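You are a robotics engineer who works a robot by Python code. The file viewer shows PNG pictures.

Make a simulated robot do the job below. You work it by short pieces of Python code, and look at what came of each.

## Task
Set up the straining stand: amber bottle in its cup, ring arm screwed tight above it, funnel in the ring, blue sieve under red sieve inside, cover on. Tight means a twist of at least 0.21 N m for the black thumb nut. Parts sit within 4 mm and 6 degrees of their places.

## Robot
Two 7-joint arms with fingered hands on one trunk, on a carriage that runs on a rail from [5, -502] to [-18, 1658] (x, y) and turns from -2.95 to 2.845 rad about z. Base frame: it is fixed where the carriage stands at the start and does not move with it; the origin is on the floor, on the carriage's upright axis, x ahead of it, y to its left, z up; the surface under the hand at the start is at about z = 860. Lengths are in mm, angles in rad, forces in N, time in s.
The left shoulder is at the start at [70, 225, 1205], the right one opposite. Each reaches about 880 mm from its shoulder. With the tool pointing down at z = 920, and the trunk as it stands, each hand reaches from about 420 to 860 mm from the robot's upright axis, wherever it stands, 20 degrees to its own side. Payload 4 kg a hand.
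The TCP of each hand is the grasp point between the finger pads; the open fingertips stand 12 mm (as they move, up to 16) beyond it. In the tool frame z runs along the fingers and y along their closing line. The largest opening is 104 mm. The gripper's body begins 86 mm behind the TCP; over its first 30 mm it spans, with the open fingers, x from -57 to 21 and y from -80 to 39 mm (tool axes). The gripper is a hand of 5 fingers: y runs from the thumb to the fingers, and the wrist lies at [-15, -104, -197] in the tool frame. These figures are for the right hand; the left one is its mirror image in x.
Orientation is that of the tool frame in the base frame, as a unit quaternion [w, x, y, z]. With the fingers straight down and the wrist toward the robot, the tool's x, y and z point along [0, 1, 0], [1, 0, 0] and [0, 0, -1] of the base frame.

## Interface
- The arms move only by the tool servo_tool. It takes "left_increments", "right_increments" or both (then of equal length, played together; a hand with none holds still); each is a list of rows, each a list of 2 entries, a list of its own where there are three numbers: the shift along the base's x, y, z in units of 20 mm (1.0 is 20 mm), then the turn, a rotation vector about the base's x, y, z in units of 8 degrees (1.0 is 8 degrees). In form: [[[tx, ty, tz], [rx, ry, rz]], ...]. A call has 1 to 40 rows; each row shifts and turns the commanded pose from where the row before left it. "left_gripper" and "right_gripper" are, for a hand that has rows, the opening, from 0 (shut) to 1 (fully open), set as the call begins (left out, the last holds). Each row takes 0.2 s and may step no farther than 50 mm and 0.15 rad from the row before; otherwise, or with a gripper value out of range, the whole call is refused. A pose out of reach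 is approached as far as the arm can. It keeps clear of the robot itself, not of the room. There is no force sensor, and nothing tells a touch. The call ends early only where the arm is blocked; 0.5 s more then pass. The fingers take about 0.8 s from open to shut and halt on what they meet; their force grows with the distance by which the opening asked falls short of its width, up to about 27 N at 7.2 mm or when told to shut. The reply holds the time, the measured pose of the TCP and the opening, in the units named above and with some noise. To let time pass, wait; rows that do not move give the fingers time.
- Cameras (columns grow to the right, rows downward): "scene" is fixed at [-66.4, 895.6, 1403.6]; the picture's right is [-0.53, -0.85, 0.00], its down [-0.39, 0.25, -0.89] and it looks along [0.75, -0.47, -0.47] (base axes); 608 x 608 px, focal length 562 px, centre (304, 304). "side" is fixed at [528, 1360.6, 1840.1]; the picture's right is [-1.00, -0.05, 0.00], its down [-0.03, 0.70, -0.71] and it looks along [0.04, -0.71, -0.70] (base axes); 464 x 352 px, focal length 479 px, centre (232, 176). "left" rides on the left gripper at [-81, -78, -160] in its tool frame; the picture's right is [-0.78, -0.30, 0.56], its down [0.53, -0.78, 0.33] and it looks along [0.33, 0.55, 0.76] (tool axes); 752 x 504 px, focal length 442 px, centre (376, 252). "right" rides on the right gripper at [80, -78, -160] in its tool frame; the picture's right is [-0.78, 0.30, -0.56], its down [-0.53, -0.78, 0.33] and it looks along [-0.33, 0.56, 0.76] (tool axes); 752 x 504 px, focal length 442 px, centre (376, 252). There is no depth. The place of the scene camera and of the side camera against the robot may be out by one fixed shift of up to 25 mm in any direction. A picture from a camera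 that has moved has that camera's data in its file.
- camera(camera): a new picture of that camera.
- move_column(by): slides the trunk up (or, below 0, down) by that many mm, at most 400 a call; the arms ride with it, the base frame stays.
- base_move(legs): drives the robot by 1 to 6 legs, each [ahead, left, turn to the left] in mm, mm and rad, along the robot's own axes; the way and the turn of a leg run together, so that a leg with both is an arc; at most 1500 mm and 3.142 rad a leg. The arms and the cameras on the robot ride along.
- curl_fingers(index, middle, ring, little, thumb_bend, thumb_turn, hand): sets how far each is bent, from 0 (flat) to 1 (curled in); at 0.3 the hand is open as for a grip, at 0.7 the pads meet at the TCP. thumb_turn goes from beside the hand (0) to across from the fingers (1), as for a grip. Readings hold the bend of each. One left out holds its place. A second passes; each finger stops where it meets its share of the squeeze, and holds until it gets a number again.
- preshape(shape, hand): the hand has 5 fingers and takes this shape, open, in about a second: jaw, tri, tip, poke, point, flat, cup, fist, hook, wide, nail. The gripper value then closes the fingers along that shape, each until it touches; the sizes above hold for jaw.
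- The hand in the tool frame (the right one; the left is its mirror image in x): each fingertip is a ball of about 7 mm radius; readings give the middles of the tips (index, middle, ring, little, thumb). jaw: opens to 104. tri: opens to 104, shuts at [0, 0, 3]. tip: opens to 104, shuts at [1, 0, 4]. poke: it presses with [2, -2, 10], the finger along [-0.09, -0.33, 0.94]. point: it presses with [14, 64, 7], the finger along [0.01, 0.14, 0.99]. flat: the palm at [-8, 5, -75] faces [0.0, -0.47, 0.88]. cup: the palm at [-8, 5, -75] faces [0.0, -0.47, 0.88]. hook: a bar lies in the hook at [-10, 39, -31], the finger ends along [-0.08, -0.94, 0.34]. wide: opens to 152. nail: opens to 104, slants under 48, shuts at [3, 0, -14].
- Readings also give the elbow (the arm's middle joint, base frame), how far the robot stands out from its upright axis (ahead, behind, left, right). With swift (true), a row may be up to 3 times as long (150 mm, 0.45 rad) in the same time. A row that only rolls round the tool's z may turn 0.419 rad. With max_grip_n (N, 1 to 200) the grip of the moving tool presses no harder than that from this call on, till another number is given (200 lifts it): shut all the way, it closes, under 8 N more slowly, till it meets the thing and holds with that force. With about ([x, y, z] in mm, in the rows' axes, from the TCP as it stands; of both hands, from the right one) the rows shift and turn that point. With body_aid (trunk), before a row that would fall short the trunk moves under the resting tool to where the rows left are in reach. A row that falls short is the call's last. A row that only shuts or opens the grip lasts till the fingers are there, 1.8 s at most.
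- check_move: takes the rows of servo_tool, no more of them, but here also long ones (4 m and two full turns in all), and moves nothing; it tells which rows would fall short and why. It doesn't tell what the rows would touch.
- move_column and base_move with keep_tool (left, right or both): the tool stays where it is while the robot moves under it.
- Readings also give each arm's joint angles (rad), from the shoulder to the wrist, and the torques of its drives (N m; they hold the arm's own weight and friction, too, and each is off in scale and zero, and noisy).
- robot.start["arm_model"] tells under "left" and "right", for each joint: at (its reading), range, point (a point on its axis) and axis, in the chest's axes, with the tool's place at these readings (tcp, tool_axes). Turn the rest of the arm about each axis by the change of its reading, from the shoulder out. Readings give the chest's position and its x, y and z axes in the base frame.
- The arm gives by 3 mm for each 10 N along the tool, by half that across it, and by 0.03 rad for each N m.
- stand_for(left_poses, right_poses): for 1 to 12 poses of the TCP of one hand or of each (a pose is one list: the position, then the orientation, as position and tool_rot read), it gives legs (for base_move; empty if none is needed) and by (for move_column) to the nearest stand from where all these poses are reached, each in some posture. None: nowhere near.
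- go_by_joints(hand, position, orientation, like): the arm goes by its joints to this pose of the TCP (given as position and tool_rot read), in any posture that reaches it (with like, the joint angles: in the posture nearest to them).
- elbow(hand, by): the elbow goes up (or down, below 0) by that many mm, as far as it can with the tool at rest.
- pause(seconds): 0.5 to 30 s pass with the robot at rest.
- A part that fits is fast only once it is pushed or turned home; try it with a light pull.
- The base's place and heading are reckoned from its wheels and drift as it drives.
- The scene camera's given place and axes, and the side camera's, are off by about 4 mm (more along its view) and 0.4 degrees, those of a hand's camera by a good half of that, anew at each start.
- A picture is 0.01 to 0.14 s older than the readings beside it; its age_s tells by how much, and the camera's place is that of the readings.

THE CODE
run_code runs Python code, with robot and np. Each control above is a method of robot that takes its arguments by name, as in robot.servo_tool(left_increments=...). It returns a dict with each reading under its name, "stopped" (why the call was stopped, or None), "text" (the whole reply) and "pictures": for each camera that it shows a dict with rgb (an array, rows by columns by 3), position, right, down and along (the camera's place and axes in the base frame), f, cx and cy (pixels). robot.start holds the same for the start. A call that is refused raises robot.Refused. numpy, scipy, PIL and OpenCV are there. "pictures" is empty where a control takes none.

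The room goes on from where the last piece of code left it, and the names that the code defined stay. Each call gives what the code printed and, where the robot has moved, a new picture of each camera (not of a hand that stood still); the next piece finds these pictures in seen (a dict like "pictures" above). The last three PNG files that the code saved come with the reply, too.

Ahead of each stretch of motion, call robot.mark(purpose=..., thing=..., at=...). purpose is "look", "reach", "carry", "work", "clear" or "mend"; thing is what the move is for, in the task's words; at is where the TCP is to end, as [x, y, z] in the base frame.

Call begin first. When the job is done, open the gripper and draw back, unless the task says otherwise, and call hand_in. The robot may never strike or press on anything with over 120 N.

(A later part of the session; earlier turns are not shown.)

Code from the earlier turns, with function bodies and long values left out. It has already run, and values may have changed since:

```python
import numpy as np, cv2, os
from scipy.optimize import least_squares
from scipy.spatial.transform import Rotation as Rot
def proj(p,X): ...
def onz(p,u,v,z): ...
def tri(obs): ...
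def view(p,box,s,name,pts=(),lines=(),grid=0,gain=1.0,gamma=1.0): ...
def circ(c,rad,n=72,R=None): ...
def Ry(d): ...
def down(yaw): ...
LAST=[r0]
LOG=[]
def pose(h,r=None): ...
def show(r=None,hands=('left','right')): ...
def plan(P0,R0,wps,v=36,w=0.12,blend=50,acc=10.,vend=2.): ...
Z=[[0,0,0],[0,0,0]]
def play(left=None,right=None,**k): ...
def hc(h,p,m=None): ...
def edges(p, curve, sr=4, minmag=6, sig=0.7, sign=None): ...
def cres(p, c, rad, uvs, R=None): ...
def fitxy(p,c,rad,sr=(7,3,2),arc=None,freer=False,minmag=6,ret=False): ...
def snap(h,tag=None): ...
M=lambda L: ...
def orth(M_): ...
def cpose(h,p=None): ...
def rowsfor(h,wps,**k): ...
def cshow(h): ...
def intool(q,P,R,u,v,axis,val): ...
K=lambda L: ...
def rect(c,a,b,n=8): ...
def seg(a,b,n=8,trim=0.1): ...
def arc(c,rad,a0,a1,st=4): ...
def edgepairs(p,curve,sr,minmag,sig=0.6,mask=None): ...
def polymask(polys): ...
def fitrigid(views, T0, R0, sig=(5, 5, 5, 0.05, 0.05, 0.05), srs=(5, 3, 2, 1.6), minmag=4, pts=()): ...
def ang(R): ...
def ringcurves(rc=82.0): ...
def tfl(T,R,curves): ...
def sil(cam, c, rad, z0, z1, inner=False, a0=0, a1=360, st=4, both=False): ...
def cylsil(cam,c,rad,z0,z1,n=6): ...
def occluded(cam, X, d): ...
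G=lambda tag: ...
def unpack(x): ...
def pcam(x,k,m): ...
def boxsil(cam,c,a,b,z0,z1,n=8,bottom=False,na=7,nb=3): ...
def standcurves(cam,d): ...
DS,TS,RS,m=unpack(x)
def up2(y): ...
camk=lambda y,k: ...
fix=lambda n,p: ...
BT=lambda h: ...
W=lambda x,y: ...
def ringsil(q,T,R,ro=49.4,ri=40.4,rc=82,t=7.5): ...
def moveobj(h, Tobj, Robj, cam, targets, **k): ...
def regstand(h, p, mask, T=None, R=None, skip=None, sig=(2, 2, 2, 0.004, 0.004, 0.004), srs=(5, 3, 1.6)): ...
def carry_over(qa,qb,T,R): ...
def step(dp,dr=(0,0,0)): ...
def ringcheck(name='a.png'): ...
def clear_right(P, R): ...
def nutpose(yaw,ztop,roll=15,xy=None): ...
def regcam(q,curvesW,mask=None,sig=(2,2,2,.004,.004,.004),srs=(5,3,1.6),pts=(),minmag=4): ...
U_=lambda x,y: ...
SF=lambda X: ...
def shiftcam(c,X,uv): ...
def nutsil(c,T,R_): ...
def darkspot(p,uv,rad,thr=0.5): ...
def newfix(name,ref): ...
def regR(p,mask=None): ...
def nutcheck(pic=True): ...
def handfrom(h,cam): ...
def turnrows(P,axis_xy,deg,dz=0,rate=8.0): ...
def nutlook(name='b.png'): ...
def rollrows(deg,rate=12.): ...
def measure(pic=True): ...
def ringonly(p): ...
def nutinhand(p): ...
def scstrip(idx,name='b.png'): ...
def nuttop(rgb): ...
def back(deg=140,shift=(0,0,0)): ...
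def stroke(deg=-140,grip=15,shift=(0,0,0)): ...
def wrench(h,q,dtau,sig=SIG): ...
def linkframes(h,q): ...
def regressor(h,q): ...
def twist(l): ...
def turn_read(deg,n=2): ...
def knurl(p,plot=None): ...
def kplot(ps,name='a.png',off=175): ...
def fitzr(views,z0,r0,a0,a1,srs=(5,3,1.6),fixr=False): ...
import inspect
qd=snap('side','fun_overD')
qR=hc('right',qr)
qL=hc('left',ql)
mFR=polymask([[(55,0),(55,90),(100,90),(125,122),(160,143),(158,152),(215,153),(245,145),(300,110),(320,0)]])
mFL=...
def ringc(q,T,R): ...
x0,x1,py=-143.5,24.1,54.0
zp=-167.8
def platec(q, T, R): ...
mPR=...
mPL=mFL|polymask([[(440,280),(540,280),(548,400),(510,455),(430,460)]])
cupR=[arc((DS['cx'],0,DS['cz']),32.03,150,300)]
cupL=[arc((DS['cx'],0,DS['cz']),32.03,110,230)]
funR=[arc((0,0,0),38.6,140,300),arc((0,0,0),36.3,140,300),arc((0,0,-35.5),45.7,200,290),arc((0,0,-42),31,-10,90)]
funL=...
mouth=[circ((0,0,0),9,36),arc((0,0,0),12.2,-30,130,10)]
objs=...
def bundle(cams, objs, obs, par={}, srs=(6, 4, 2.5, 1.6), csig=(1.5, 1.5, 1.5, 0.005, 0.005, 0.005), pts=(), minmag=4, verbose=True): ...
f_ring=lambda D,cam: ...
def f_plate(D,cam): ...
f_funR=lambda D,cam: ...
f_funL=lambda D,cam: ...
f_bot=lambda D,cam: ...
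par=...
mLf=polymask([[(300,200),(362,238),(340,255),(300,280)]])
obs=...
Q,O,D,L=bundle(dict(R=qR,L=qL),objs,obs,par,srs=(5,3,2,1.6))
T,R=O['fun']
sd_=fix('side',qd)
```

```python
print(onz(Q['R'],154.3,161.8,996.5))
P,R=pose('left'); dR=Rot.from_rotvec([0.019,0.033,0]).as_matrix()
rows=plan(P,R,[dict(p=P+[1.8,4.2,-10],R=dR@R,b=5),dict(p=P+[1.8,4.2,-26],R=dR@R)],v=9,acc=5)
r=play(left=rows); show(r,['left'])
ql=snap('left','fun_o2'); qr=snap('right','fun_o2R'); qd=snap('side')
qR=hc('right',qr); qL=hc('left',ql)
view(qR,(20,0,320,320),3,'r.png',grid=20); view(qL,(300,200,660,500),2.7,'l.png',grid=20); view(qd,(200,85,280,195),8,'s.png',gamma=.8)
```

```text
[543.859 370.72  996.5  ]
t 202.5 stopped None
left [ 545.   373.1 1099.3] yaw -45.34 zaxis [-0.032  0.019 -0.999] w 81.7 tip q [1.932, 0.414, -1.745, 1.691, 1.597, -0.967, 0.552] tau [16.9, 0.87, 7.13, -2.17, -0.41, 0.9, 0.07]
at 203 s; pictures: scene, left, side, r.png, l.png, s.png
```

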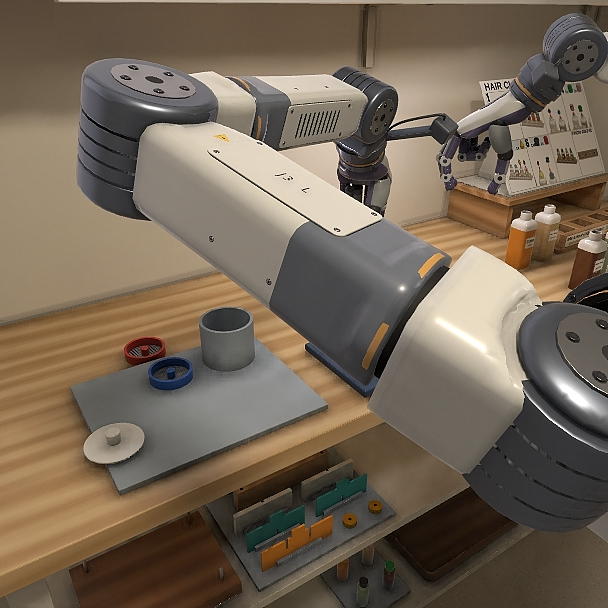

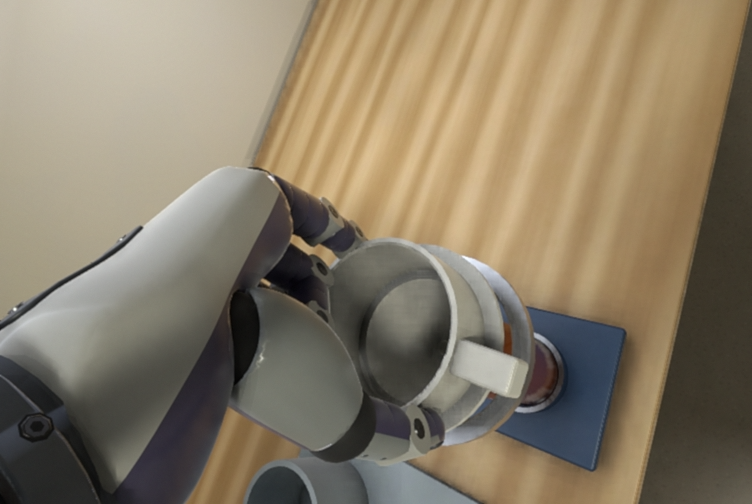

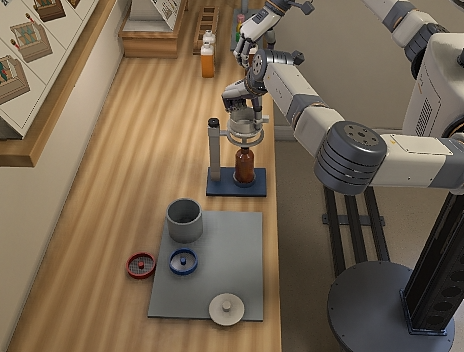

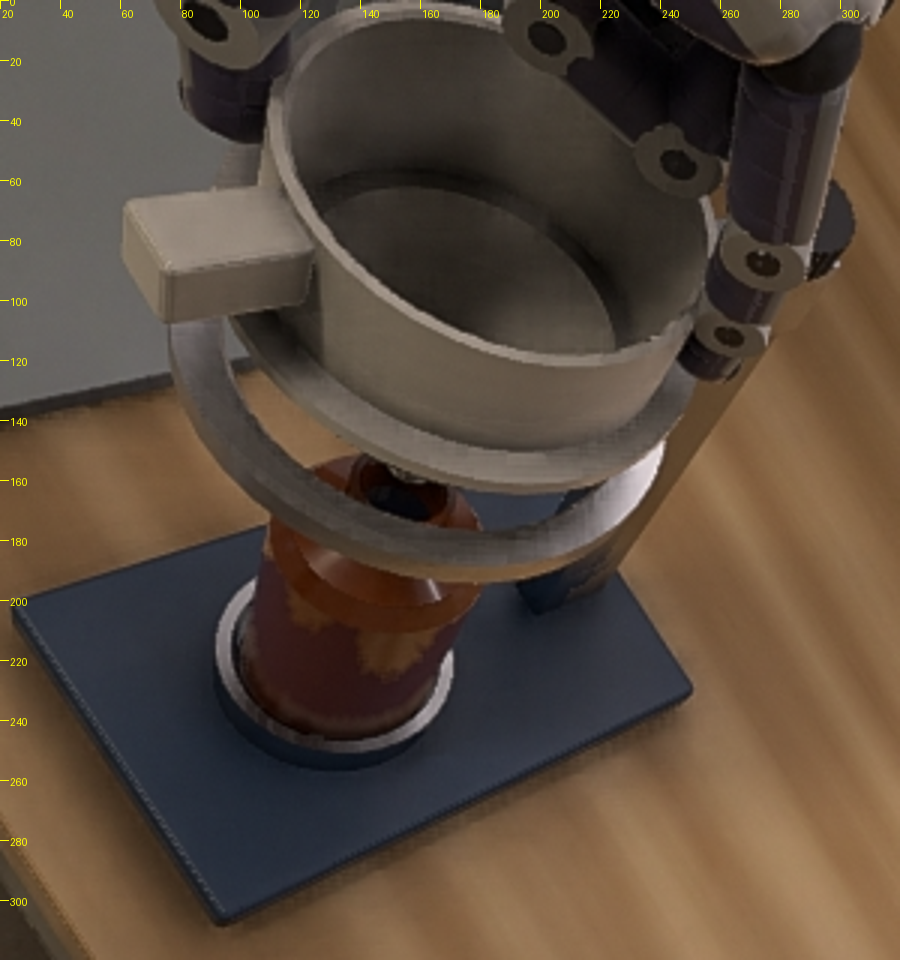

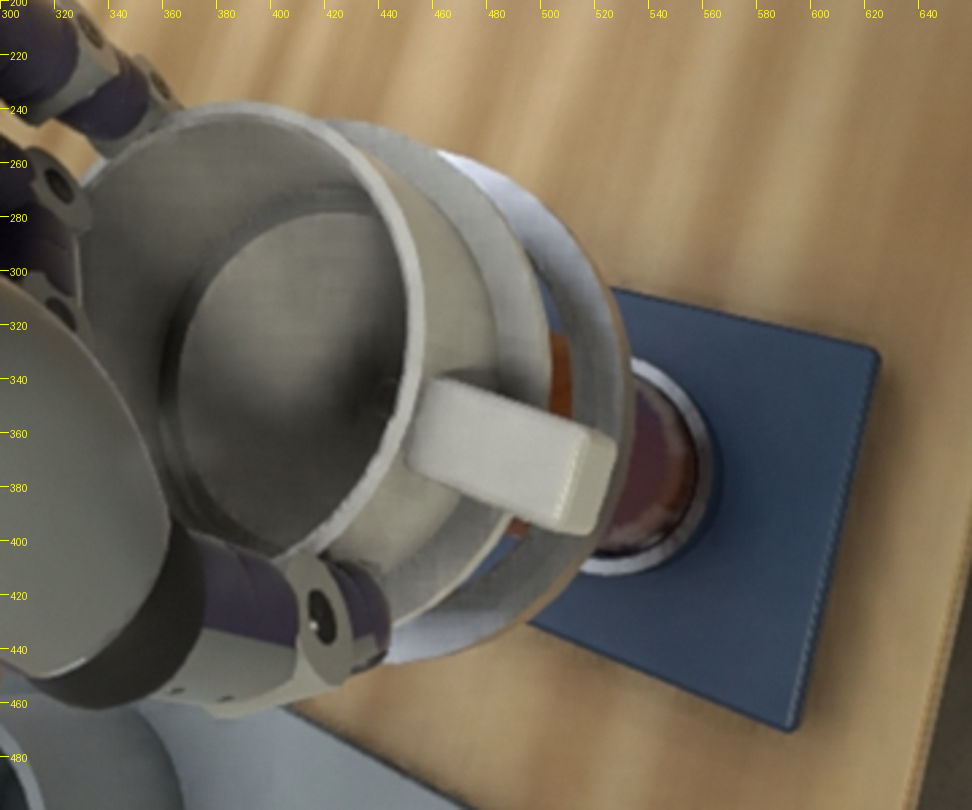

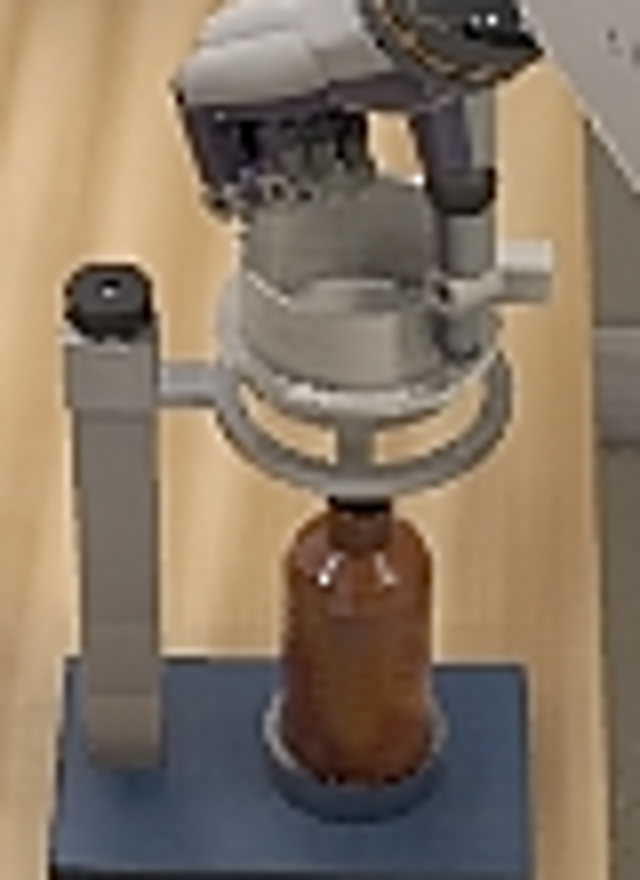

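```python
mFR2=polymask([[(55,0),(55,112),(97,110),(110,130),(145,158),(180,168),(215,165),(240,150),(300,110),(320,0)]])
mFL2=polymask([[(300,200),(420,235),(465,255),(497,290),(507,340),(533,365),(520,402),(490,402),(470,420),(447,440),(430,468),(300,470)]])
mPR2=mFR2|polymask([[(105,160),(105,185),(165,160),(160,140)],[(160,140),(195,205),(232,195),(260,130)],[(85,165),(100,190),(120,180),(110,160)]])
mPL2=mFL2|polymask([[(440,250),(530,280),(540,380),(500,440),(430,460)]])
f_funR=lambda D,cam:[arc((0,0,0),D['fi'],70,320),arc((0,0,D['fb']),D['fr'],200,290),arc((0,0,D['lz']),D['lr'],-10,90)]
par2={k:(D[k],.3) for k in D}
objs2=dict(stand=objs['stand'],ring=(O['ring'][0],np.eye(3),(1,1,1,.005,.005,1e-4)),fun=(O['fun'][0]+[3.8,5.1,-26.3],np.eye(3),(5,5,5,.06,.06,1e-4)))
cupL2=[arc((DS['cx'],0,DS['cz']),32.03,120,230)]
obs=[('R','stand',f_plate,mPR2),('L','stand',f_plate,mPL2),('R','stand',lambda D,c:cupR,None),('L','stand',lambda D,c:cupL2,mPL2),('R','ring',f_ring,mFR2),('L','ring',f_ring,mFL2),('R','fun',f_funR,None),('L','fun',f_funL,mLf)]
QR0=dict(Q['R']); QR0['rgb']=qr['rgb']; QR0.pop('_g0.6',None)
Q2,O2,D2,L=bundle(dict(R=QR0,L=qL),objs2,obs,par2,srs=(5,3,2,1.6),csig=dict(R=(.3,.3,.3,.001,.001,.001),L=(1.5,1.5,2.5,.005,.005,.005)))
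T,R=O2['fun']; print('tip',T+R@[0,0,-102],'flange',T+R@[0,0,D['fb']])
view(Q2['R'],(60,0,280,220),4,'r.png',lines=L['R']+tfl(T,R,[circ((0,0,-102),5.5)]),grid=20,gamma=.7); view(Q2['L'],(300,200,660,500),2.7,'l.png',lines=L['L'],grid=20)
```

```text
cam R [-0.09 -0.07  0.17] [ 0.   -0.01 -0.  ]
cam L [ 0.77  1.29 -3.83] [-0.06  0.12 -0.19]
stand [ 624.38  371.28 1042.45] axis [ 0. -0.  1.] sd [0.01 0.01 0.01] [0. 0.]
ring [ 543.44  371.65 1041.87] axis [-0.001  0.001  1.   ] sd [0.33 0.32 0.66] [0.28 0.28]
fun [ 545.44  372.04 1106.6 ] axis [-0.001 -0.001  1.   ] sd [0.44 0.41 0.65] [0.14 0.22]
{'x0': (-143.5, 0.3), 'pyn': (-53.25, 0.13), 'ro': (48.65, 0.14), 'ri': (39.74, 0.13), 'fi': (35.94, 0.15), 'fb': (-33.82, 0.29), 'ft': (-29.78, 0.3), 'fr': (45.45, 0.17), 'lz': (-41.13, 0.52), 'lr': (30.46, 0.24), 'tz': (-106.18, 0.3), 'tr': (5.97, 0.3), 'bi': (9.96, 0.3), 'bo': (10.04, 0.3)}
[('R', 'stand', 38, 0.1), ('L', 'stand', 19, 0.04), ('R', 'stand', 37, 0.01), ('L', 'stand', 27, 0.01), ('R', 'ring', 72, 0.19), ('L', 'ring', 43, 0.14), ('R', 'fun', 109, 0.25), ('L', 'fun', 106, 0.24)] []
tip [ 545.548  372.13  1004.601] flange [ 545.474  372.071 1072.287]
at 203 s; pictures: r.png, l.png
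```

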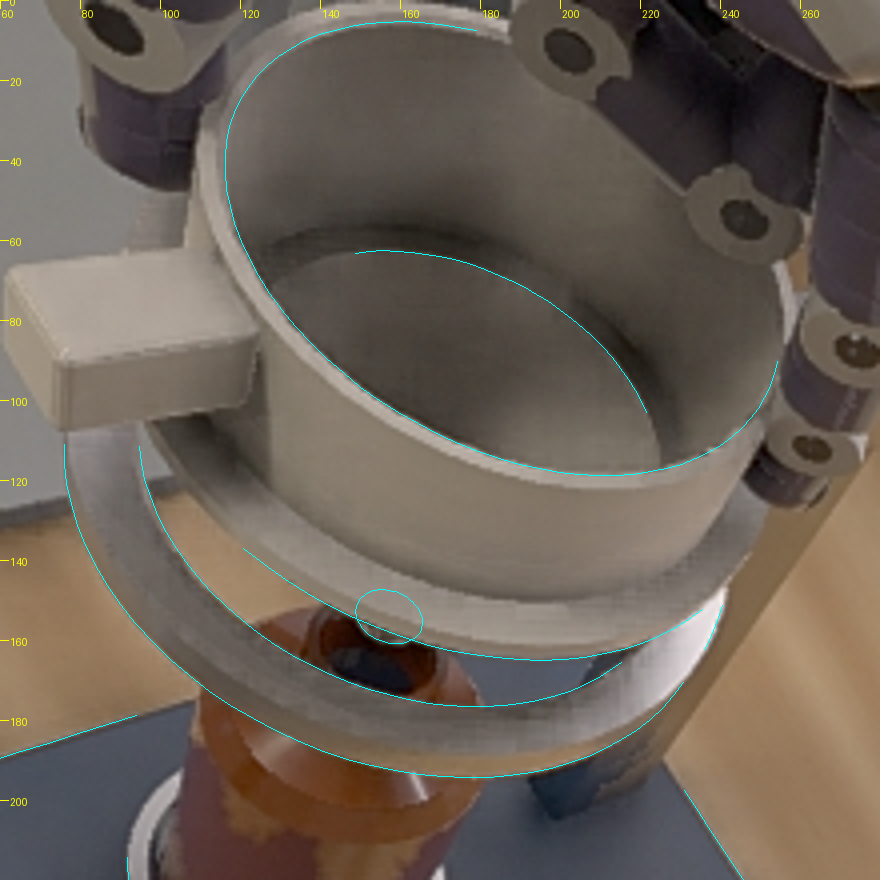

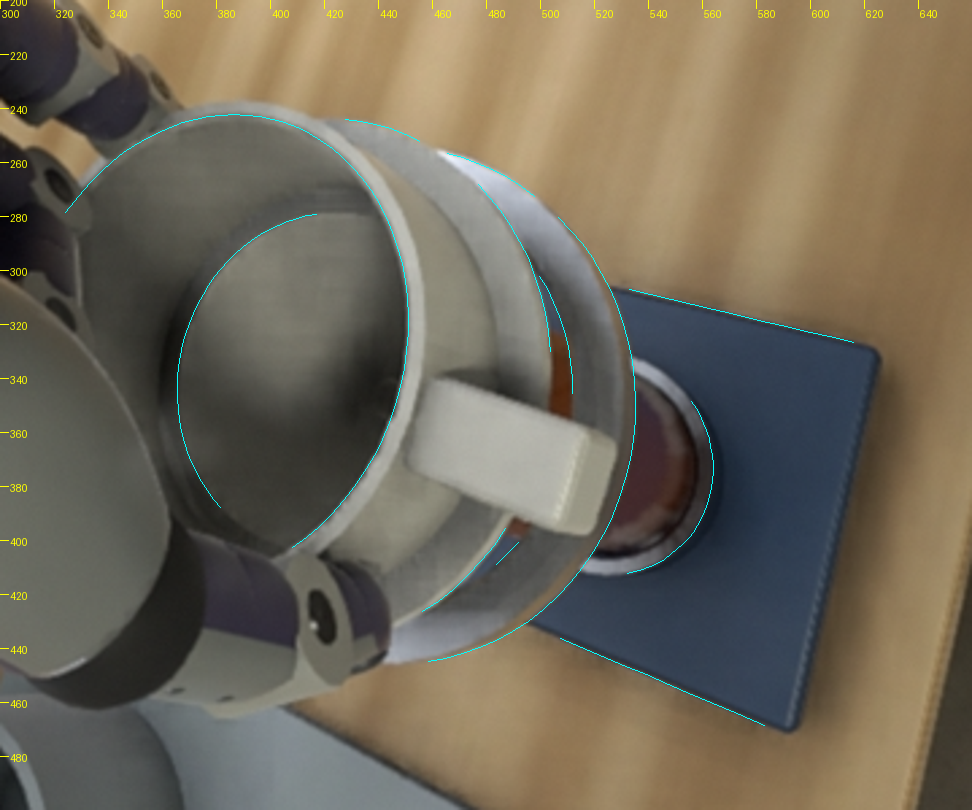

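```python
Pc0,Rc0=cpose('left',ql); P,R=pose('left')
r=play(left=[step([-1.3,-0.4,-3],[0,0,0]),step([-0.7,-0.2,-5],[0,0,0]),step([0,0,-3],[0,0,0])])
Pc1,Rc1=cpose('left'); d=Pc1-Pc0; dr=Rot.from_matrix(Rc1@Rc0.T).as_rotvec(); print(d.round(2),np.degrees(dr).round(2))
e=np.array([-2.0,-0.4])-(d+np.cross(dr,[0,0,-30]))[:2]; print('left over',e); e=np.clip(e,-1.5,1.5)
rest=-24.6-d[2]
r=play(left=[step([e[0]*.7,e[1]*.7,rest*.2],[0,0,0]),step([e[0]*.3,e[1]*.3,rest*.3],[0,0,0]),step([0,0,rest*.3],[0,0,0]),step([0,0,rest*.2],[0,0,0])])
show(r,['left']); print(r['left_fingertips'])
ql=snap('left','fun_in'); qr=snap('right','fun_inR'); qd=snap('side'); print((cpose('left',ql)[0]-Pc0).round(2))
qR=hc('right',qr); qL=hc('left',ql)
view(qR,(20,0,320,320),3,'r.png',grid=20); view(qL,(300,200,660,500),2.7,'l.png',grid=20); view(qd,(200,85,280,195),8,'s.png',gamma=.8)
```

```text
[ -0.1    0.04 -11.31] [-0.07  0.   -0.03]
left over [-1.896 -0.404]
t 204.7 stopped None
left [ 540.4  370.6 1075.3] yaw -45.34 zaxis [-0.032  0.019 -0.999] w 82.4 tip q [1.899, 0.415, -1.766, 1.724, 1.538, -0.937, 0.593] tau [16.14, -0.16, 6.87, -2.07, -0.14, 0.61, -0.05]
[[-0.2, 44.4, 4.9], [9.2, -2.1, -59.2], [25.2, -5.3, -65.8], [37.0, -4.8, -69.7], [0.1, -42.2, 4.2]]
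[ -3.73  -2.1  -25.09]
at 205 s; pictures: scene, left, side, r.png, l.png, s.png
```

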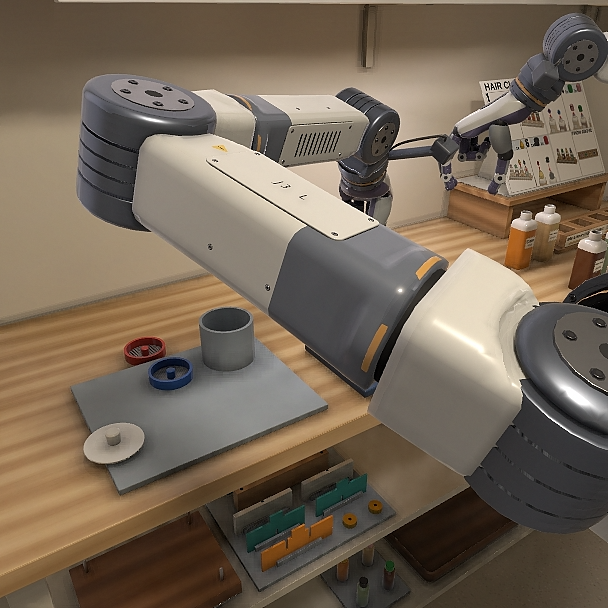

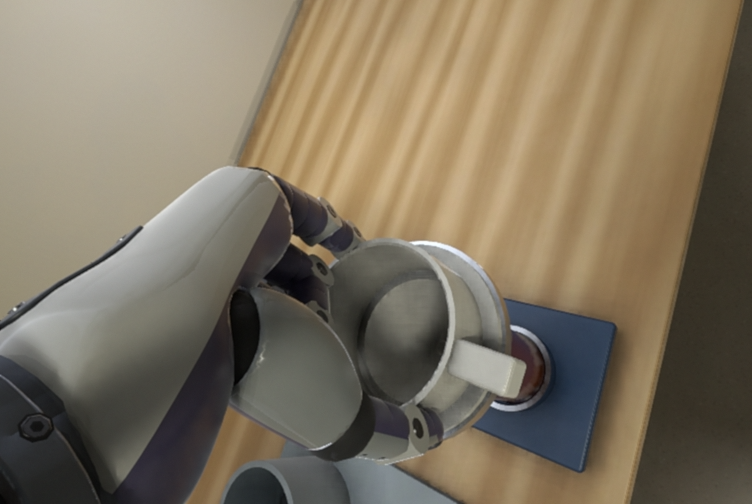

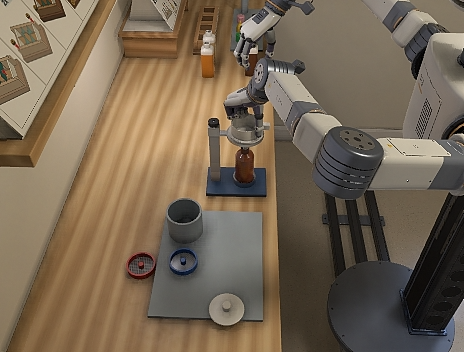

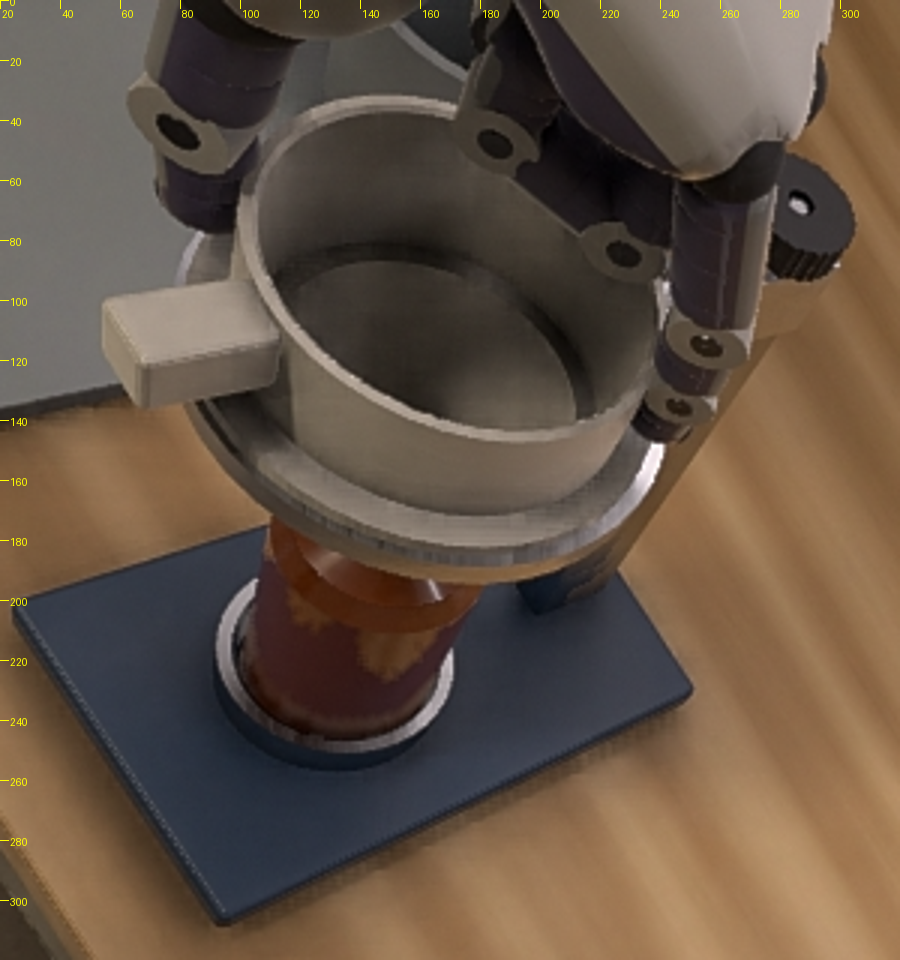

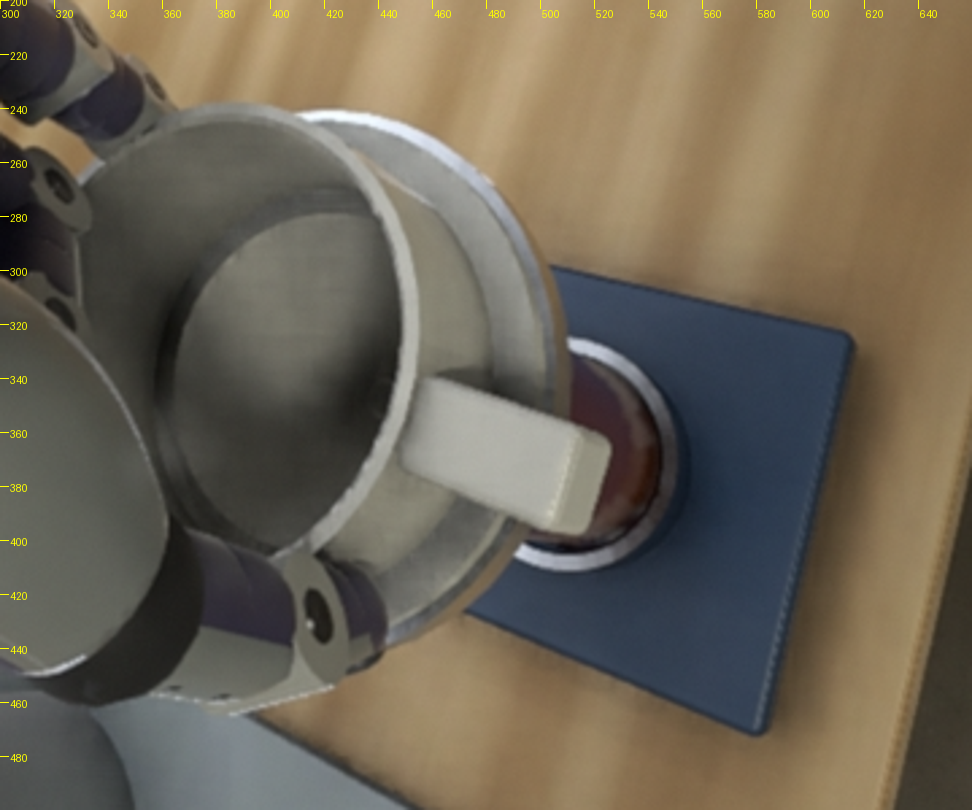

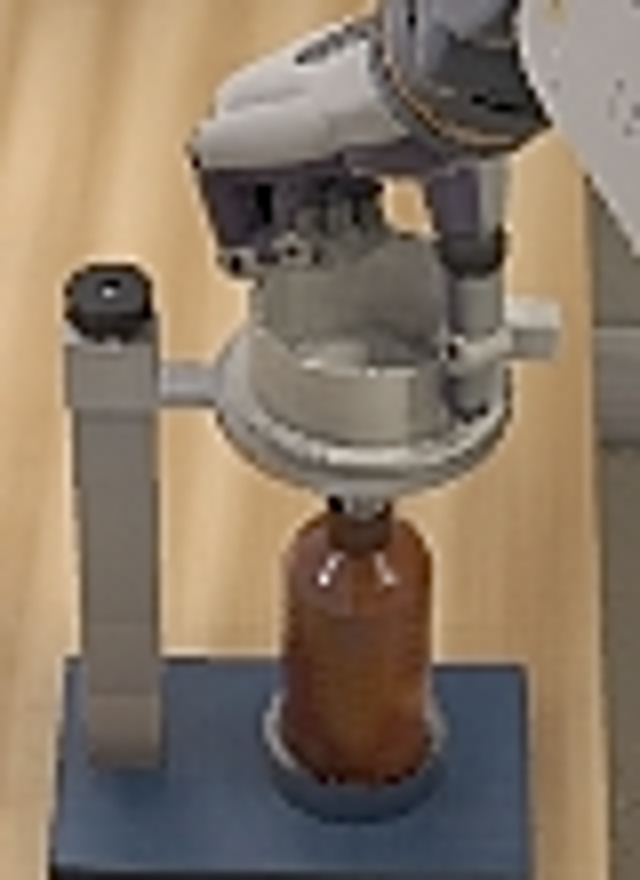

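```python
mFR3=polymask([[(50,0),(50,138),(88,136),(110,160),(145,180),(180,185),(215,172),(235,148),(300,110),(320,0)]])
mFL3=polymask([[(300,200),(420,243),(455,255),(485,280),(502,330),(533,365),(520,402),(490,400),(470,416),(447,432),(430,468),(300,470)]])
f_ringo=lambda D,cam: sil(cam,(0,0),D['ro'],0,7,False,16,344)
f_funR=lambda D,cam:[arc((0,0,0),D['fi'],70,320),arc((0,0,D['lz']),D['lr'],-10,90)]
f_funL=lambda D,cam:[arc((0,0,0),D['fi'],140,340),arc((0,0,D['lz']),D['lr'],-70,70)]
par2={k:(D2[k],.05) for k in D2}
objs3=dict(stand=objs['stand'],ring=(O2['ring'][0],np.eye(3),(.3,.3,.3,.002,.002,1e-4)),fun=(np.array([542.5,371,1082.8]),np.eye(3),(5,5,5,.06,.06,1e-4)))
mPL3=mFL3|polymask([[(440,250),(505,280),(515,350),(490,430),(430,460)]])
obs=[('R','stand',f_plate,mPR2|mFR3),('L','stand',f_plate,mPL3),('R','stand',lambda D,c:cupR,None),('L','stand',lambda D,c:cupL2,mPL3),('R','ring',f_ringo,mFR3),('L','ring',f_ringo,mFL3),('R','fun',f_funR,None),('L','fun',f_funL,mLf)]
def withcam(q,p):
    q=dict(q); q['rgb']=p['rgb']; q.pop('_g0.6',None); return q
Q3,O3,D3,L=bundle(dict(R=withcam(Q2['R'],qr),L=qL),objs3,obs,par2,srs=(4,3,2,1.6),csig=dict(R=(.3,.3,.3,.001,.001,.001),L=(1.5,1.5,3,.005,.005,.005)))
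T,R=O3['fun']; print('flange',T+R@[0,0,D2['fb']],'ring top',O3['ring'][0][2]+7)
view(Q3['R'],(60,20,280,220),4,'r.png',lines=L['R'],grid=20,gamma=.7); view(Q3['L'],(300,200,660,500),2.7,'l.png',lines=L['L'],grid=20)
```

```text
cam R [-0.19 -0.09  0.21] [ 0.01 -0.01 -0.  ]
cam L [-0.22  2.09 -1.34] [ 0.    0.03 -0.23]
stand [ 624.38  371.28 1042.45] axis [0. 0. 1.] sd [0.01 0.01 0.01] [0. 0.]
ring [ 544.27  372.15 1039.58] axis [-0.    -0.001  1.   ] sd [0.29 0.25 0.62] [0.12 0.12]
fun [ 541.94  371.18 1083.74] axis [-0.006 -0.002  1.   ] sd [0.27 0.26 0.46] [0.1  0.11]
{'x0': (-143.5, 0.05), 'pyn': (-53.26, 0.05), 'ro': (48.57, 0.12), 'ri': (39.74, 0.05), 'fi': (35.92, 0.06), 'fb': (-33.82, 0.05), 'ft': (-29.78, 0.05), 'fr': (45.45, 0.05), 'lz': (-41.13, 0.05), 'lr': (30.47, 0.05), 'tz': (-106.18, 0.05), 'tr': (5.97, 0.05), 'bi': (9.96, 0.05), 'bo': (10.04, 0.05)}
[('R', 'stand', 38, 0.1), ('L', 'stand', 22, 0.16), ('R', 'stand', 37, 0.01), ('L', 'stand', 27, 0.0), ('R', 'ring', 37, 0.21), ('L', 'ring', 29, 0.62), ('R', 'fun', 85, 0.22), ('L', 'fun', 83, 0.22)] []
flange [ 542.133  371.238 1049.918] ring top 1046.5752019554832
at 205 s; pictures: r.png, l.png
```

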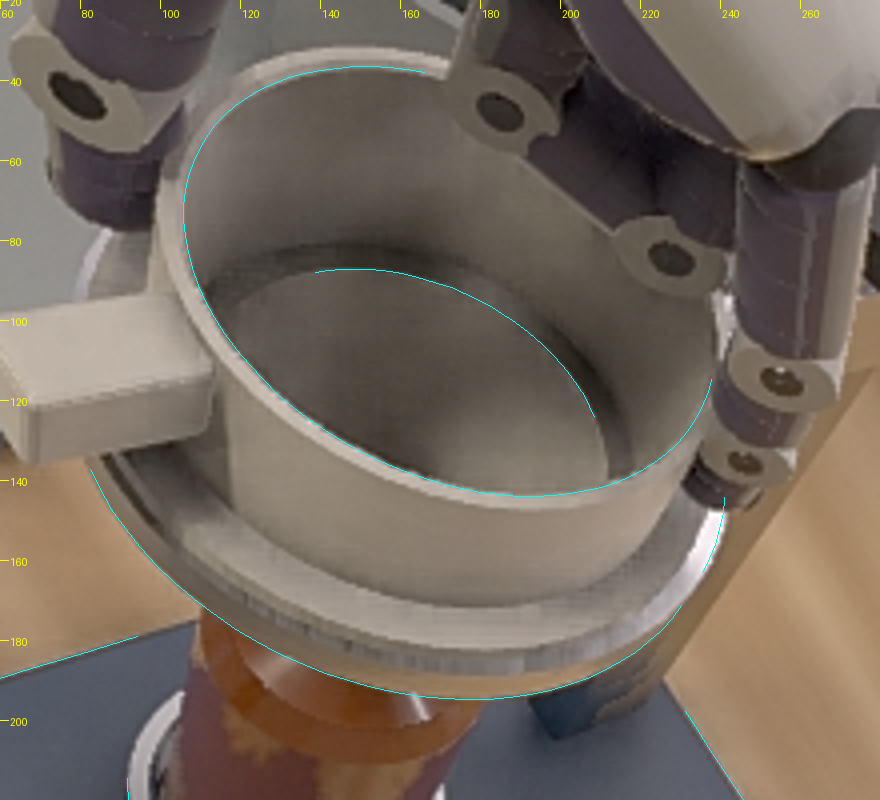

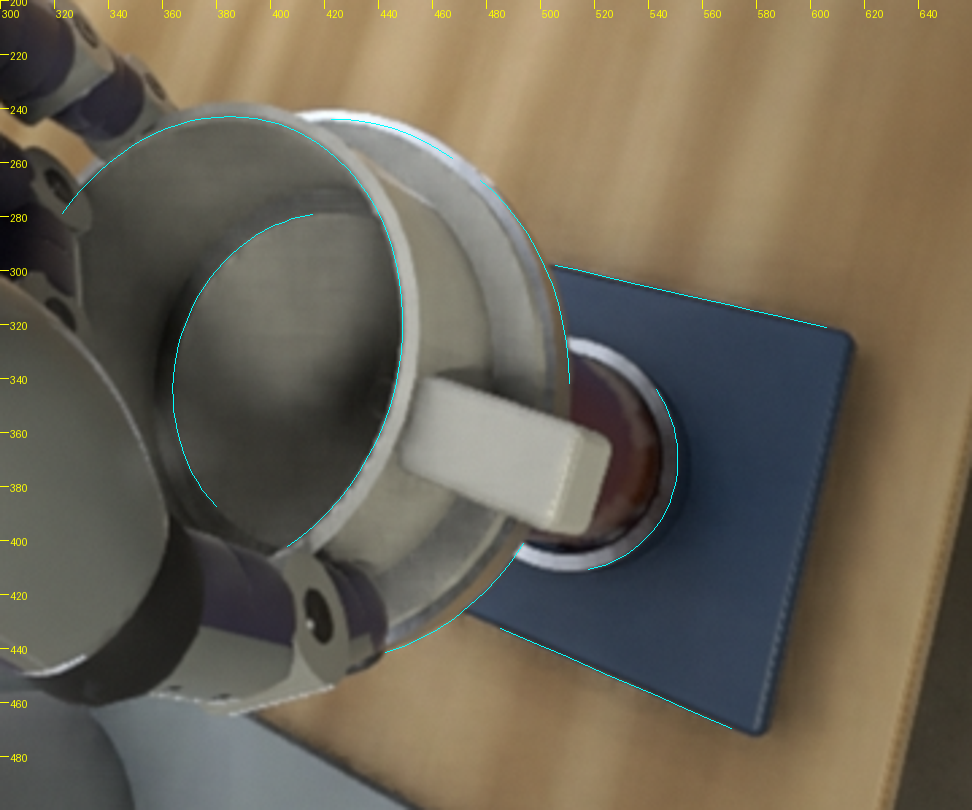

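```python
Ph,Rh=handfrom('left',Q3['L']); print(Ph)
J=dict(idxDIP=((246,135.5),(358.5,233.5)),idxPIP=((255.5,115),(333,210)),midPIP=((227.8,84.5),(321,269)),midDIP=((184.5,47.5),(321,315.5)),thIP=((79,44),(417,428)))
for k,(a,b) in J.items():
    X,e=tri([(Q3['R'],*a),(Q3['L'],*b)]); print(k,(Rh.T@(X-Ph)).round(1),e)
print(LAST[0]['left_bend'],LAST[0]['left_fingertips'])
print([k for k in robot.start.keys()]); print(robot.start['arm_model']['left'].keys() if isinstance(robot.start['arm_model']['left'],dict) else '')
for r_ in LOG[-60:]:
    try:
        print(r_['clock'],r_['left_shape'],r_['left_grip_width'],r_['left_fingertips'][0],r_['left_fingertips'][1],r_['left_fingertips'][4],'|',r_['right_shape'],r_['right_grip_width']) if r_['left_shape']=='tip' else None
    except Exception as e: pass
```

```text
[ 540.448  372.322 1073.3  ]
idxDIP [ -8.8  45.6 -10.3] [[-0.3, 0.3], [-0.6, -0.1]]
idxPIP [-14.   41.9 -37. ] [[-0.4, 0.5], [-0.8, -0.1]]
midPIP [  2.5  23.9 -31.7] [[0.1, -0.1], [0.3, 0.0]]
midDIP [  0.   -3.2 -43.7] [[0.2, -0.3], [0.6, 0.1]]
thIP [ -9.2 -46.7 -19.5] [[0.3, -0.1], [0.5, 0.2]]
[0.39, 1.0, 1.0, 1.0, 0.41, 1.0] [[-0.2, 44.4, 4.9], [9.2, -2.1, -59.2], [25.2, -5.3, -65.8], [37.0, -4.8, -69.7], [0.1, -42.2, 4.2]]
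['stopped', 'text', 'clock', 'left_position', 'left_tool_rot', 'left_grip_width', 'left_shape', 'left_bend', 'left_fingertips', 'left_joint angles', 'left_joint torques', 'left_elbow', 'right_position', 'right_tool_rot', 'right_grip_width', 'right_shape', 'right_bend', 'right_fingertips', 'right_joint angles', 'right_joint torques', 'right_elbow', 'trunk travel left (down, up)', 'robot x, y, heading', 'stands out', 'chest position', 'chest axes', 'pictures', 'arm_model']
dict_keys(['at', 'range', 'point', 'axis', 'slides', 'tcp', 'tool_axes'])
106.1 tip 45.7 [-0.1, 31.2, 3.3] [7.5, -3.8, -46.1] [0.0, -31.8, 3.3] | tri 43.0
107.4 tip 45.7 [-0.1, 31.2, 3.3] [7.5, -3.8, -46.1] [0.0, -31.8, 3.3] | tri 18.8
110.7 tip 45.7 [-0.1, 31.2, 3.3] [7.5, -3.8, -46.1] [0.0, -31.8, 3.3] | tri 16.9
112.2 tip 45.7 [-0.1, 31.2, 3.3] [7.5, -3.8, -46.1] [0.0, -31.8, 3.3] | tri 43.9
114.7 tip 45.7 [-0.1, 31.2, 3.3] [7.5, -3.8, -46.1] [0.0, -31.8, 3.3] | tri 43.7
116.4 tip 45.7 [-0.1, 31.2, 3.3] [7.5, -3.8, -46.1] [0.0, -31.8, 3.3] | tri 22.7
119.7 tip 45.7 [-0.1, 31.2, 3.3] [7.5, -3.8, -46.1] [0.0, -31.8, 3.3] | tri 19.6
121.2 tip 45.7 [-0.1, 31.2, 3.3] [7.5, -3.8, -46.1] [0.0, -31.8, 3.3] | tri 42.5
123.6 tip 45.7 [-0.1, 31.2, 3.3] [7.5, -3.8, -46.1] [0.0, -31.8, 3.3] | tri 42.5
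125.5 tip 45.7 [-0.1, 31.2, 3.3] [7.5, -3.8, -46.1] [0.0, -31.8, 3.3] | tri 20.1
128.9 tip 45.7 [-0.1, 31.2, 3.3] [7.5, -3.8, -46.1] [0.0, -31.8, 3.3] | tri 18.4
130.4 tip 45.7 [-0.1, 31.2, 3.3] [7.5, -3.8, -46.1] [0.0, -31.8, 3.3] | tri 43.5
133.0 tip 45.7 [-0.1, 31.2, 3.3] [7.5, -3.8, -46.1] [0.0, -31.8, 3.3] | tri 43.5
134.7 tip 45.7 [-0.1, 31.2, 3.3] [7.5, -3.8, -46.1] [0.0, -31.8, 3.3] | tri 19.0
138.2 tip 45.7 [-0.1, 31.2, 3.3] [7.5, -3.8, -46.1] [0.0, -31.8, 3.3] | tri 16.9
139.7 tip 45.7 [-0.1, 31.2, 3.3] [7.5, -3.8, -46.1] [0.0, -31.8, 3.3] | tri 42.7
142.2 tip 45.7 [-0.1, 31.2, 3.3] [7.5, -3.8, -46.1] [0.0, -31.8, 3.3] | tri 42.7
143.5 tip 45.7 [-0.1, 31.2, 3.3] [7.5, -3.8, -46.1] [0.0, -31.8, 3.3] | tri 20.2
146.7 tip 45.7 [-0.1, 31.2, 3.3] [7.5, -3.8, -46.1] [0.0, -31.8, 3.3] | tri 17.4
148.2 tip 45.7 [-0.1, 31.2, 3.3] [7.5, -3.8, -46.1] [0.0, -31.8, 3.3] | tri 43.7
150.7 tip 45.7 [-0.1, 31.2, 3.3] [7.5, -3.8, -46.1] [0.0, -31.8, 3.3] | tri 43.6
152.2 tip 45.7 [-0.1, 31.2, 3.3] [7.5, -3.8, -46.1] [0.0, -31.8, 3.3] | tri 21.6
155.5 tip 45.7 [-0.1, 31.2, 3.3] [7.5, -3.8, -46.1] [0.0, -31.8, 3.3] | tri 18.8
157.0 tip 45.7 [-0.1, 31.2, 3.3] [7.5, -3.8, -46.1] [0.0, -31.8, 3.3] | tri 42.9
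159.4 tip 45.7 [-0.1, 31.2, 3.3] [7.5, -3.8, -46.1] [0.0, -31.8, 3.3] | tri 42.9
161.1 tip 45.7 [-0.1, 31.2, 3.3] [7.5, -3.8, -46.1] [0.0, -31.8, 3.3] | tri 19.9
164.4 tip 45.7 [-0.1, 31.2, 3.3] [7.5, -3.8, -46.1] [0.0, -31.8, 3.3] | tri 18.0
165.9 tip 45.7 [-0.1, 31.2, 3.3] [7.5, -3.8, -46.1] [0.0, -31.8, 3.3] | tri 42.0
168.4 tip 45.7 [-0.1, 31.2, 3.3] [7.5, -3.8, -46.1] [0.0, -31.8, 3.3] | tri 42.0
169.8 tip 45.7 [-0.1, 31.2, 3.3] [7.5, -3.8, -46.1] [0.0, -31.8, 3.3] | tri 18.6
170.8 tip 45.7 [-0.1, 31.2, 3.3] [7.5, -3.8, -46.1] [0.0, -31.8, 3.3] | tri 15.2
172.1 tip 45.7 [-0.1, 31.2, 3.3] [7.5, -3.8, -46.1] [0.0, -31.8, 3.3] | tri 16.0
172.6 tip 45.7 [-0.1, 31.2, 3.3] [7.5, -3.8, -46.1] [0.0, -31.8, 3.3] | tri 15.9
173.1 tip 45.7 [-0.1, 31.2, 3.3] [7.5, -3.8, -46.1] [0.0, -31.8, 3.3] | tri 15.8
174.3 tip 45.7 [-0.1, 31.2, 3.3] [7.5, -3.8, -46.1] [0.0, -31.8, 3.3] | tri 15.7
174.8 tip 45.7 [-0.1, 31.2, 3.3] [7.5, -3.8, -46.1] [0.0, -31.8, 3.3] | tri 15.6
175.3 tip 45.7 [-0.1, 31.2, 3.3] [7.5, -3.8, -46.1] [0.0, -31.8, 3.3] | tri 15.6
176.3 tip 45.7 [-0.1, 31.2, 3.3] [7.5, -3.8, -46.1] [0.0, -31.8, 3.3] | tri 15.1
176.8 tip 45.7 [-0.1, 31.2, 3.3] [7.5, -3.8, -46.1] [0.0, -31.8, 3.3] | tri 14.6
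177.3 tip 45.7 [-0.1, 31.2, 3.3] [7.5, -3.8, -46.1] [0.0, -31.8, 3.3] | tri 14.6
179.4 tip 45.7 [-0.1, 31.2, 3.3] [7.5, -3.8, -46.1] [0.0, -31.8, 3.3] | tri 43.6
179.9 tip 45.7 [-0.1, 31.2, 3.3] [7.5, -3.8, -46.1] [0.0, -31.8, 3.3] | tri 43.6
180.4 tip 45.7 [-0.1, 31.2, 3.3] [7.5, -3.8, -46.1] [0.0, -31.8, 3.3] | tri 43.6
181.9 tip 45.7 [-0.1, 31.2, 3.3] [7.5, -3.8, -46.1] [0.0, -31.8, 3.3] | tri 21.5
182.8 tip 45.7 [-0.1, 31.2, 3.3] [7.5, -3.8, -46.1] [0.0, -31.8, 3.3] | tri 18.2
183.4 tip 45.7 [-0.1, 31.2, 3.3] [7.5, -3.8, -46.1] [0.0, -31.8, 3.3] | tri 16.9
184.3 tip 45.7 [-0.1, 31.2, 3.3] [7.5, -3.8, -46.1] [0.0, -31.8, 3.3] | tri 16.2
184.8 tip 45.7 [-0.1, 31.2, 3.3] [7.5, -3.8, -46.1] [0.0, -31.8, 3.3] | tri 16.1
185.5 tip 45.7 [-0.1, 31.2, 3.3] [7.5, -3.8, -46.1] [0.0, -31.8, 3.3] | tri 16.2
186.0 tip 45.7 [-0.1, 31.2, 3.3] [7.5, -3.8, -46.1] [0.0, -31.8, 3.3] | tri 16.2
186.8 tip 45.7 [-0.1, 31.2, 3.3] [7.5, -3.8, -46.1] [0.0, -31.8, 3.3] | tri 16.5
187.3 tip 45.7 [-0.1, 31.2, 3.3] [7.5, -3.8, -46.1] [0.0, -31.8, 3.3] | tri 16.5
188.7 tip 45.7 [-0.1, 31.2, 3.3] [7.5, -3.8, -46.1] [0.0, -31.8, 3.3] | tri 48.5
193.1 tip 98.5 [-0.2, 57.4, 1.2] [7.5, -3.8, -46.1] [0.9, -59.3, 0.9] | tri 48.5
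194.7 tip 95.5 [0.1, 53.0, 3.8] [8.8, -4.2, -47.1] [0.2, -56.2, 3.3] | tri 48.5
196.2 tip 81.7 [-0.9, 44.8, 5.0] [9.1, -3.2, -54.3] [-0.1, -42.6, 3.5] | tri 48.5
201.1 tip 81.7 [-0.9, 44.8, 5.0] [9.2, -2.1, -59.2] [1.1, -42.2, 3.8] | tri 48.5
202.5 tip 81.7 [-0.9, 44.8, 5.0] [9.2, -2.1, -59.2] [1.1, -42.2, 3.8] | tri 48.5
203.4 tip 81.7 [-0.2, 44.4, 4.9] [9.2, -2.1, -59.2] [-0.9, -41.8, 3.0] | tri 48.5
204.7 tip 82.4 [-0.2, 44.4, 4.9] [9.2, -2.1, -59.2] [0.1, -42.2, 4.2] | tri 48.5
at 205 s; pictures: none, as the robot has not moved
```

```python
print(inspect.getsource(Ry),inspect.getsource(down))
def RG(yaw,al=10): return down(yaw)@Rot.from_rotvec([0,np.radians(al),0]).as_matrix()
P,R=pose('left'); print(RG(-45).round(3))
for yw in (-30,-15,0):
  for yf in (-45,-30):
    wps=[dict(p=P+[0,0,50],R=R,b=0),dict(p=[683.5,660,960],R=RG(yw),b=0),dict(p=[683.5,660,884],R=RG(yw),b=0),dict(p=[640,600,1120],R=RG(yf),b=0),dict(p=[543,371,1120],R=RG(yf),b=0),dict(p=[543,371,1056],R=RG(yf),b=0)]
    rows=[];Pp,Rp=P,R
    for w_ in wps:
        rows.append([((np.array(w_['p'])-Pp)/20).tolist(),(Rot.from_matrix(w_['R']@Rp.T).as_rotvec()/np.radians(8)).tolist()]); Pp,Rp=np.array(w_['p'],float),w_['R']
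    print(yw,yf,robot.check_move(left_increments=rows)['text'][:260])
```

```text
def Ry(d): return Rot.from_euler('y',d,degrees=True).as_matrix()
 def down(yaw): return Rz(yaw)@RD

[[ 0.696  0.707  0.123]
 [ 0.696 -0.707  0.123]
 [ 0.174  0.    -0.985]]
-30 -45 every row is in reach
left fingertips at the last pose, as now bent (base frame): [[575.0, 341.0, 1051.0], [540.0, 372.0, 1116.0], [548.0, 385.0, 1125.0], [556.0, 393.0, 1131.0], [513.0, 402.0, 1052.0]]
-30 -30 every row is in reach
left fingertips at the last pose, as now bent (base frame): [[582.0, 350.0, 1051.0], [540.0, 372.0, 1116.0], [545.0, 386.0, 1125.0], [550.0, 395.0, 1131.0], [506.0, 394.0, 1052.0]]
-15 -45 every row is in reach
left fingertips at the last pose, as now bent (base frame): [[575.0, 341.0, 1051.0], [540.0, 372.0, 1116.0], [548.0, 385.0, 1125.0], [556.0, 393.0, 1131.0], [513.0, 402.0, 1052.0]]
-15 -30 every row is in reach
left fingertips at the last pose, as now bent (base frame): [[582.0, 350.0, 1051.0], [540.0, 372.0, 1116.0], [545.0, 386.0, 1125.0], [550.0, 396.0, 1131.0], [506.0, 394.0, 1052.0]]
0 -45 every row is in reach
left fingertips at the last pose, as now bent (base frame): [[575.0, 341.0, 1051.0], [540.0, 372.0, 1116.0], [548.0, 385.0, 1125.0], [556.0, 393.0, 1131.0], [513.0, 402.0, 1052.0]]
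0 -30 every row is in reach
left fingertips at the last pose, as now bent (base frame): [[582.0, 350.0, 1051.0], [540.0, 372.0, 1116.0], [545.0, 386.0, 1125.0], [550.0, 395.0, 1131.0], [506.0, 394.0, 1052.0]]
at 205 s; pictures: scene, side
```

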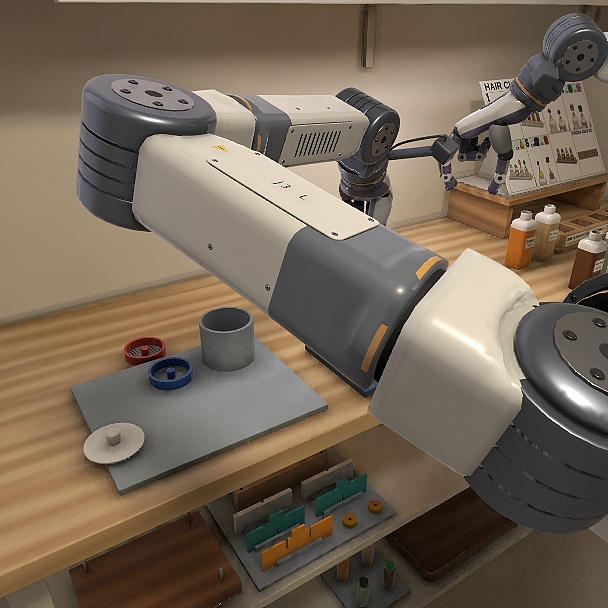

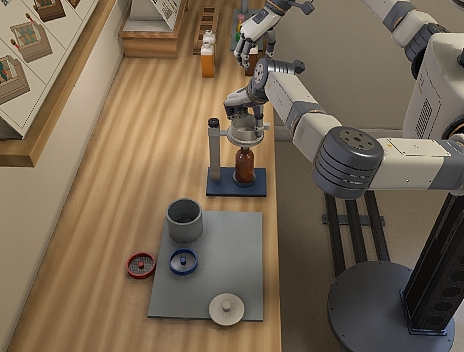

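```python
P,R=pose('left')
robot.mark(purpose='clear',thing='funnel',at=[540.4,370.6,1118])
r=play(left=[Z,Z,step([0,0,4],[0,0,0]),step([0,0,9],[0,0,0]),step([0,0,14],[0,0,0]),step([0,0,15],[0,0,0])],left_gripper=0.93,max_grip_n=200)
show(r,['left'])
qr=snap('right','fun_relR'); ql=snap('left','fun_rel')
qR=withcam(Q3['R'],qr)
d=np.abs(qr['rgb'].astype(float)-G('fun_inR')['rgb'].astype(float))[100:190,55:200].mean(); print('change',d)
if r['stopped'] is None and d<8:
    P,R=pose('left')
    wps=[dict(p=[560,420,1150],R=R,b=45),dict(p=[670,640,1050],R=RG(-15),b=90),dict(p=[683.5,660,925],R=RG(-15),v=24)]
    rows=plan(P,R,wps,v=40,acc=9); print(len(rows))
    robot.mark(purpose='reach',thing='blue sieve',at=[683.5,660,885])
    r=play(left=rows,left_gripper=0.215); show(r,['left']); print(r['left_fingertips'])
    ql=snap('left','preblue'); view(ql,(250,170,580,500),2.7,'l.png',grid=20)
view(qR,(60,20,280,220),4,'r.png',lines=L['R'],grid=20,gamma=.7)
```

```text
t 207.0 stopped None
left [ 540.8  370.5 1116.6] yaw -45.34 zaxis [-0.032  0.019 -0.999] w 95.9 tip q [1.953, 0.41, -1.724, 1.686, 1.625, -0.993, 0.545] tau [16.58, -0.04, 7.02, -2.29, -0.4, 0.77, 0.04]
change 11.156628352490422
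at 207 s; pictures: scene, left, side, r.png
```

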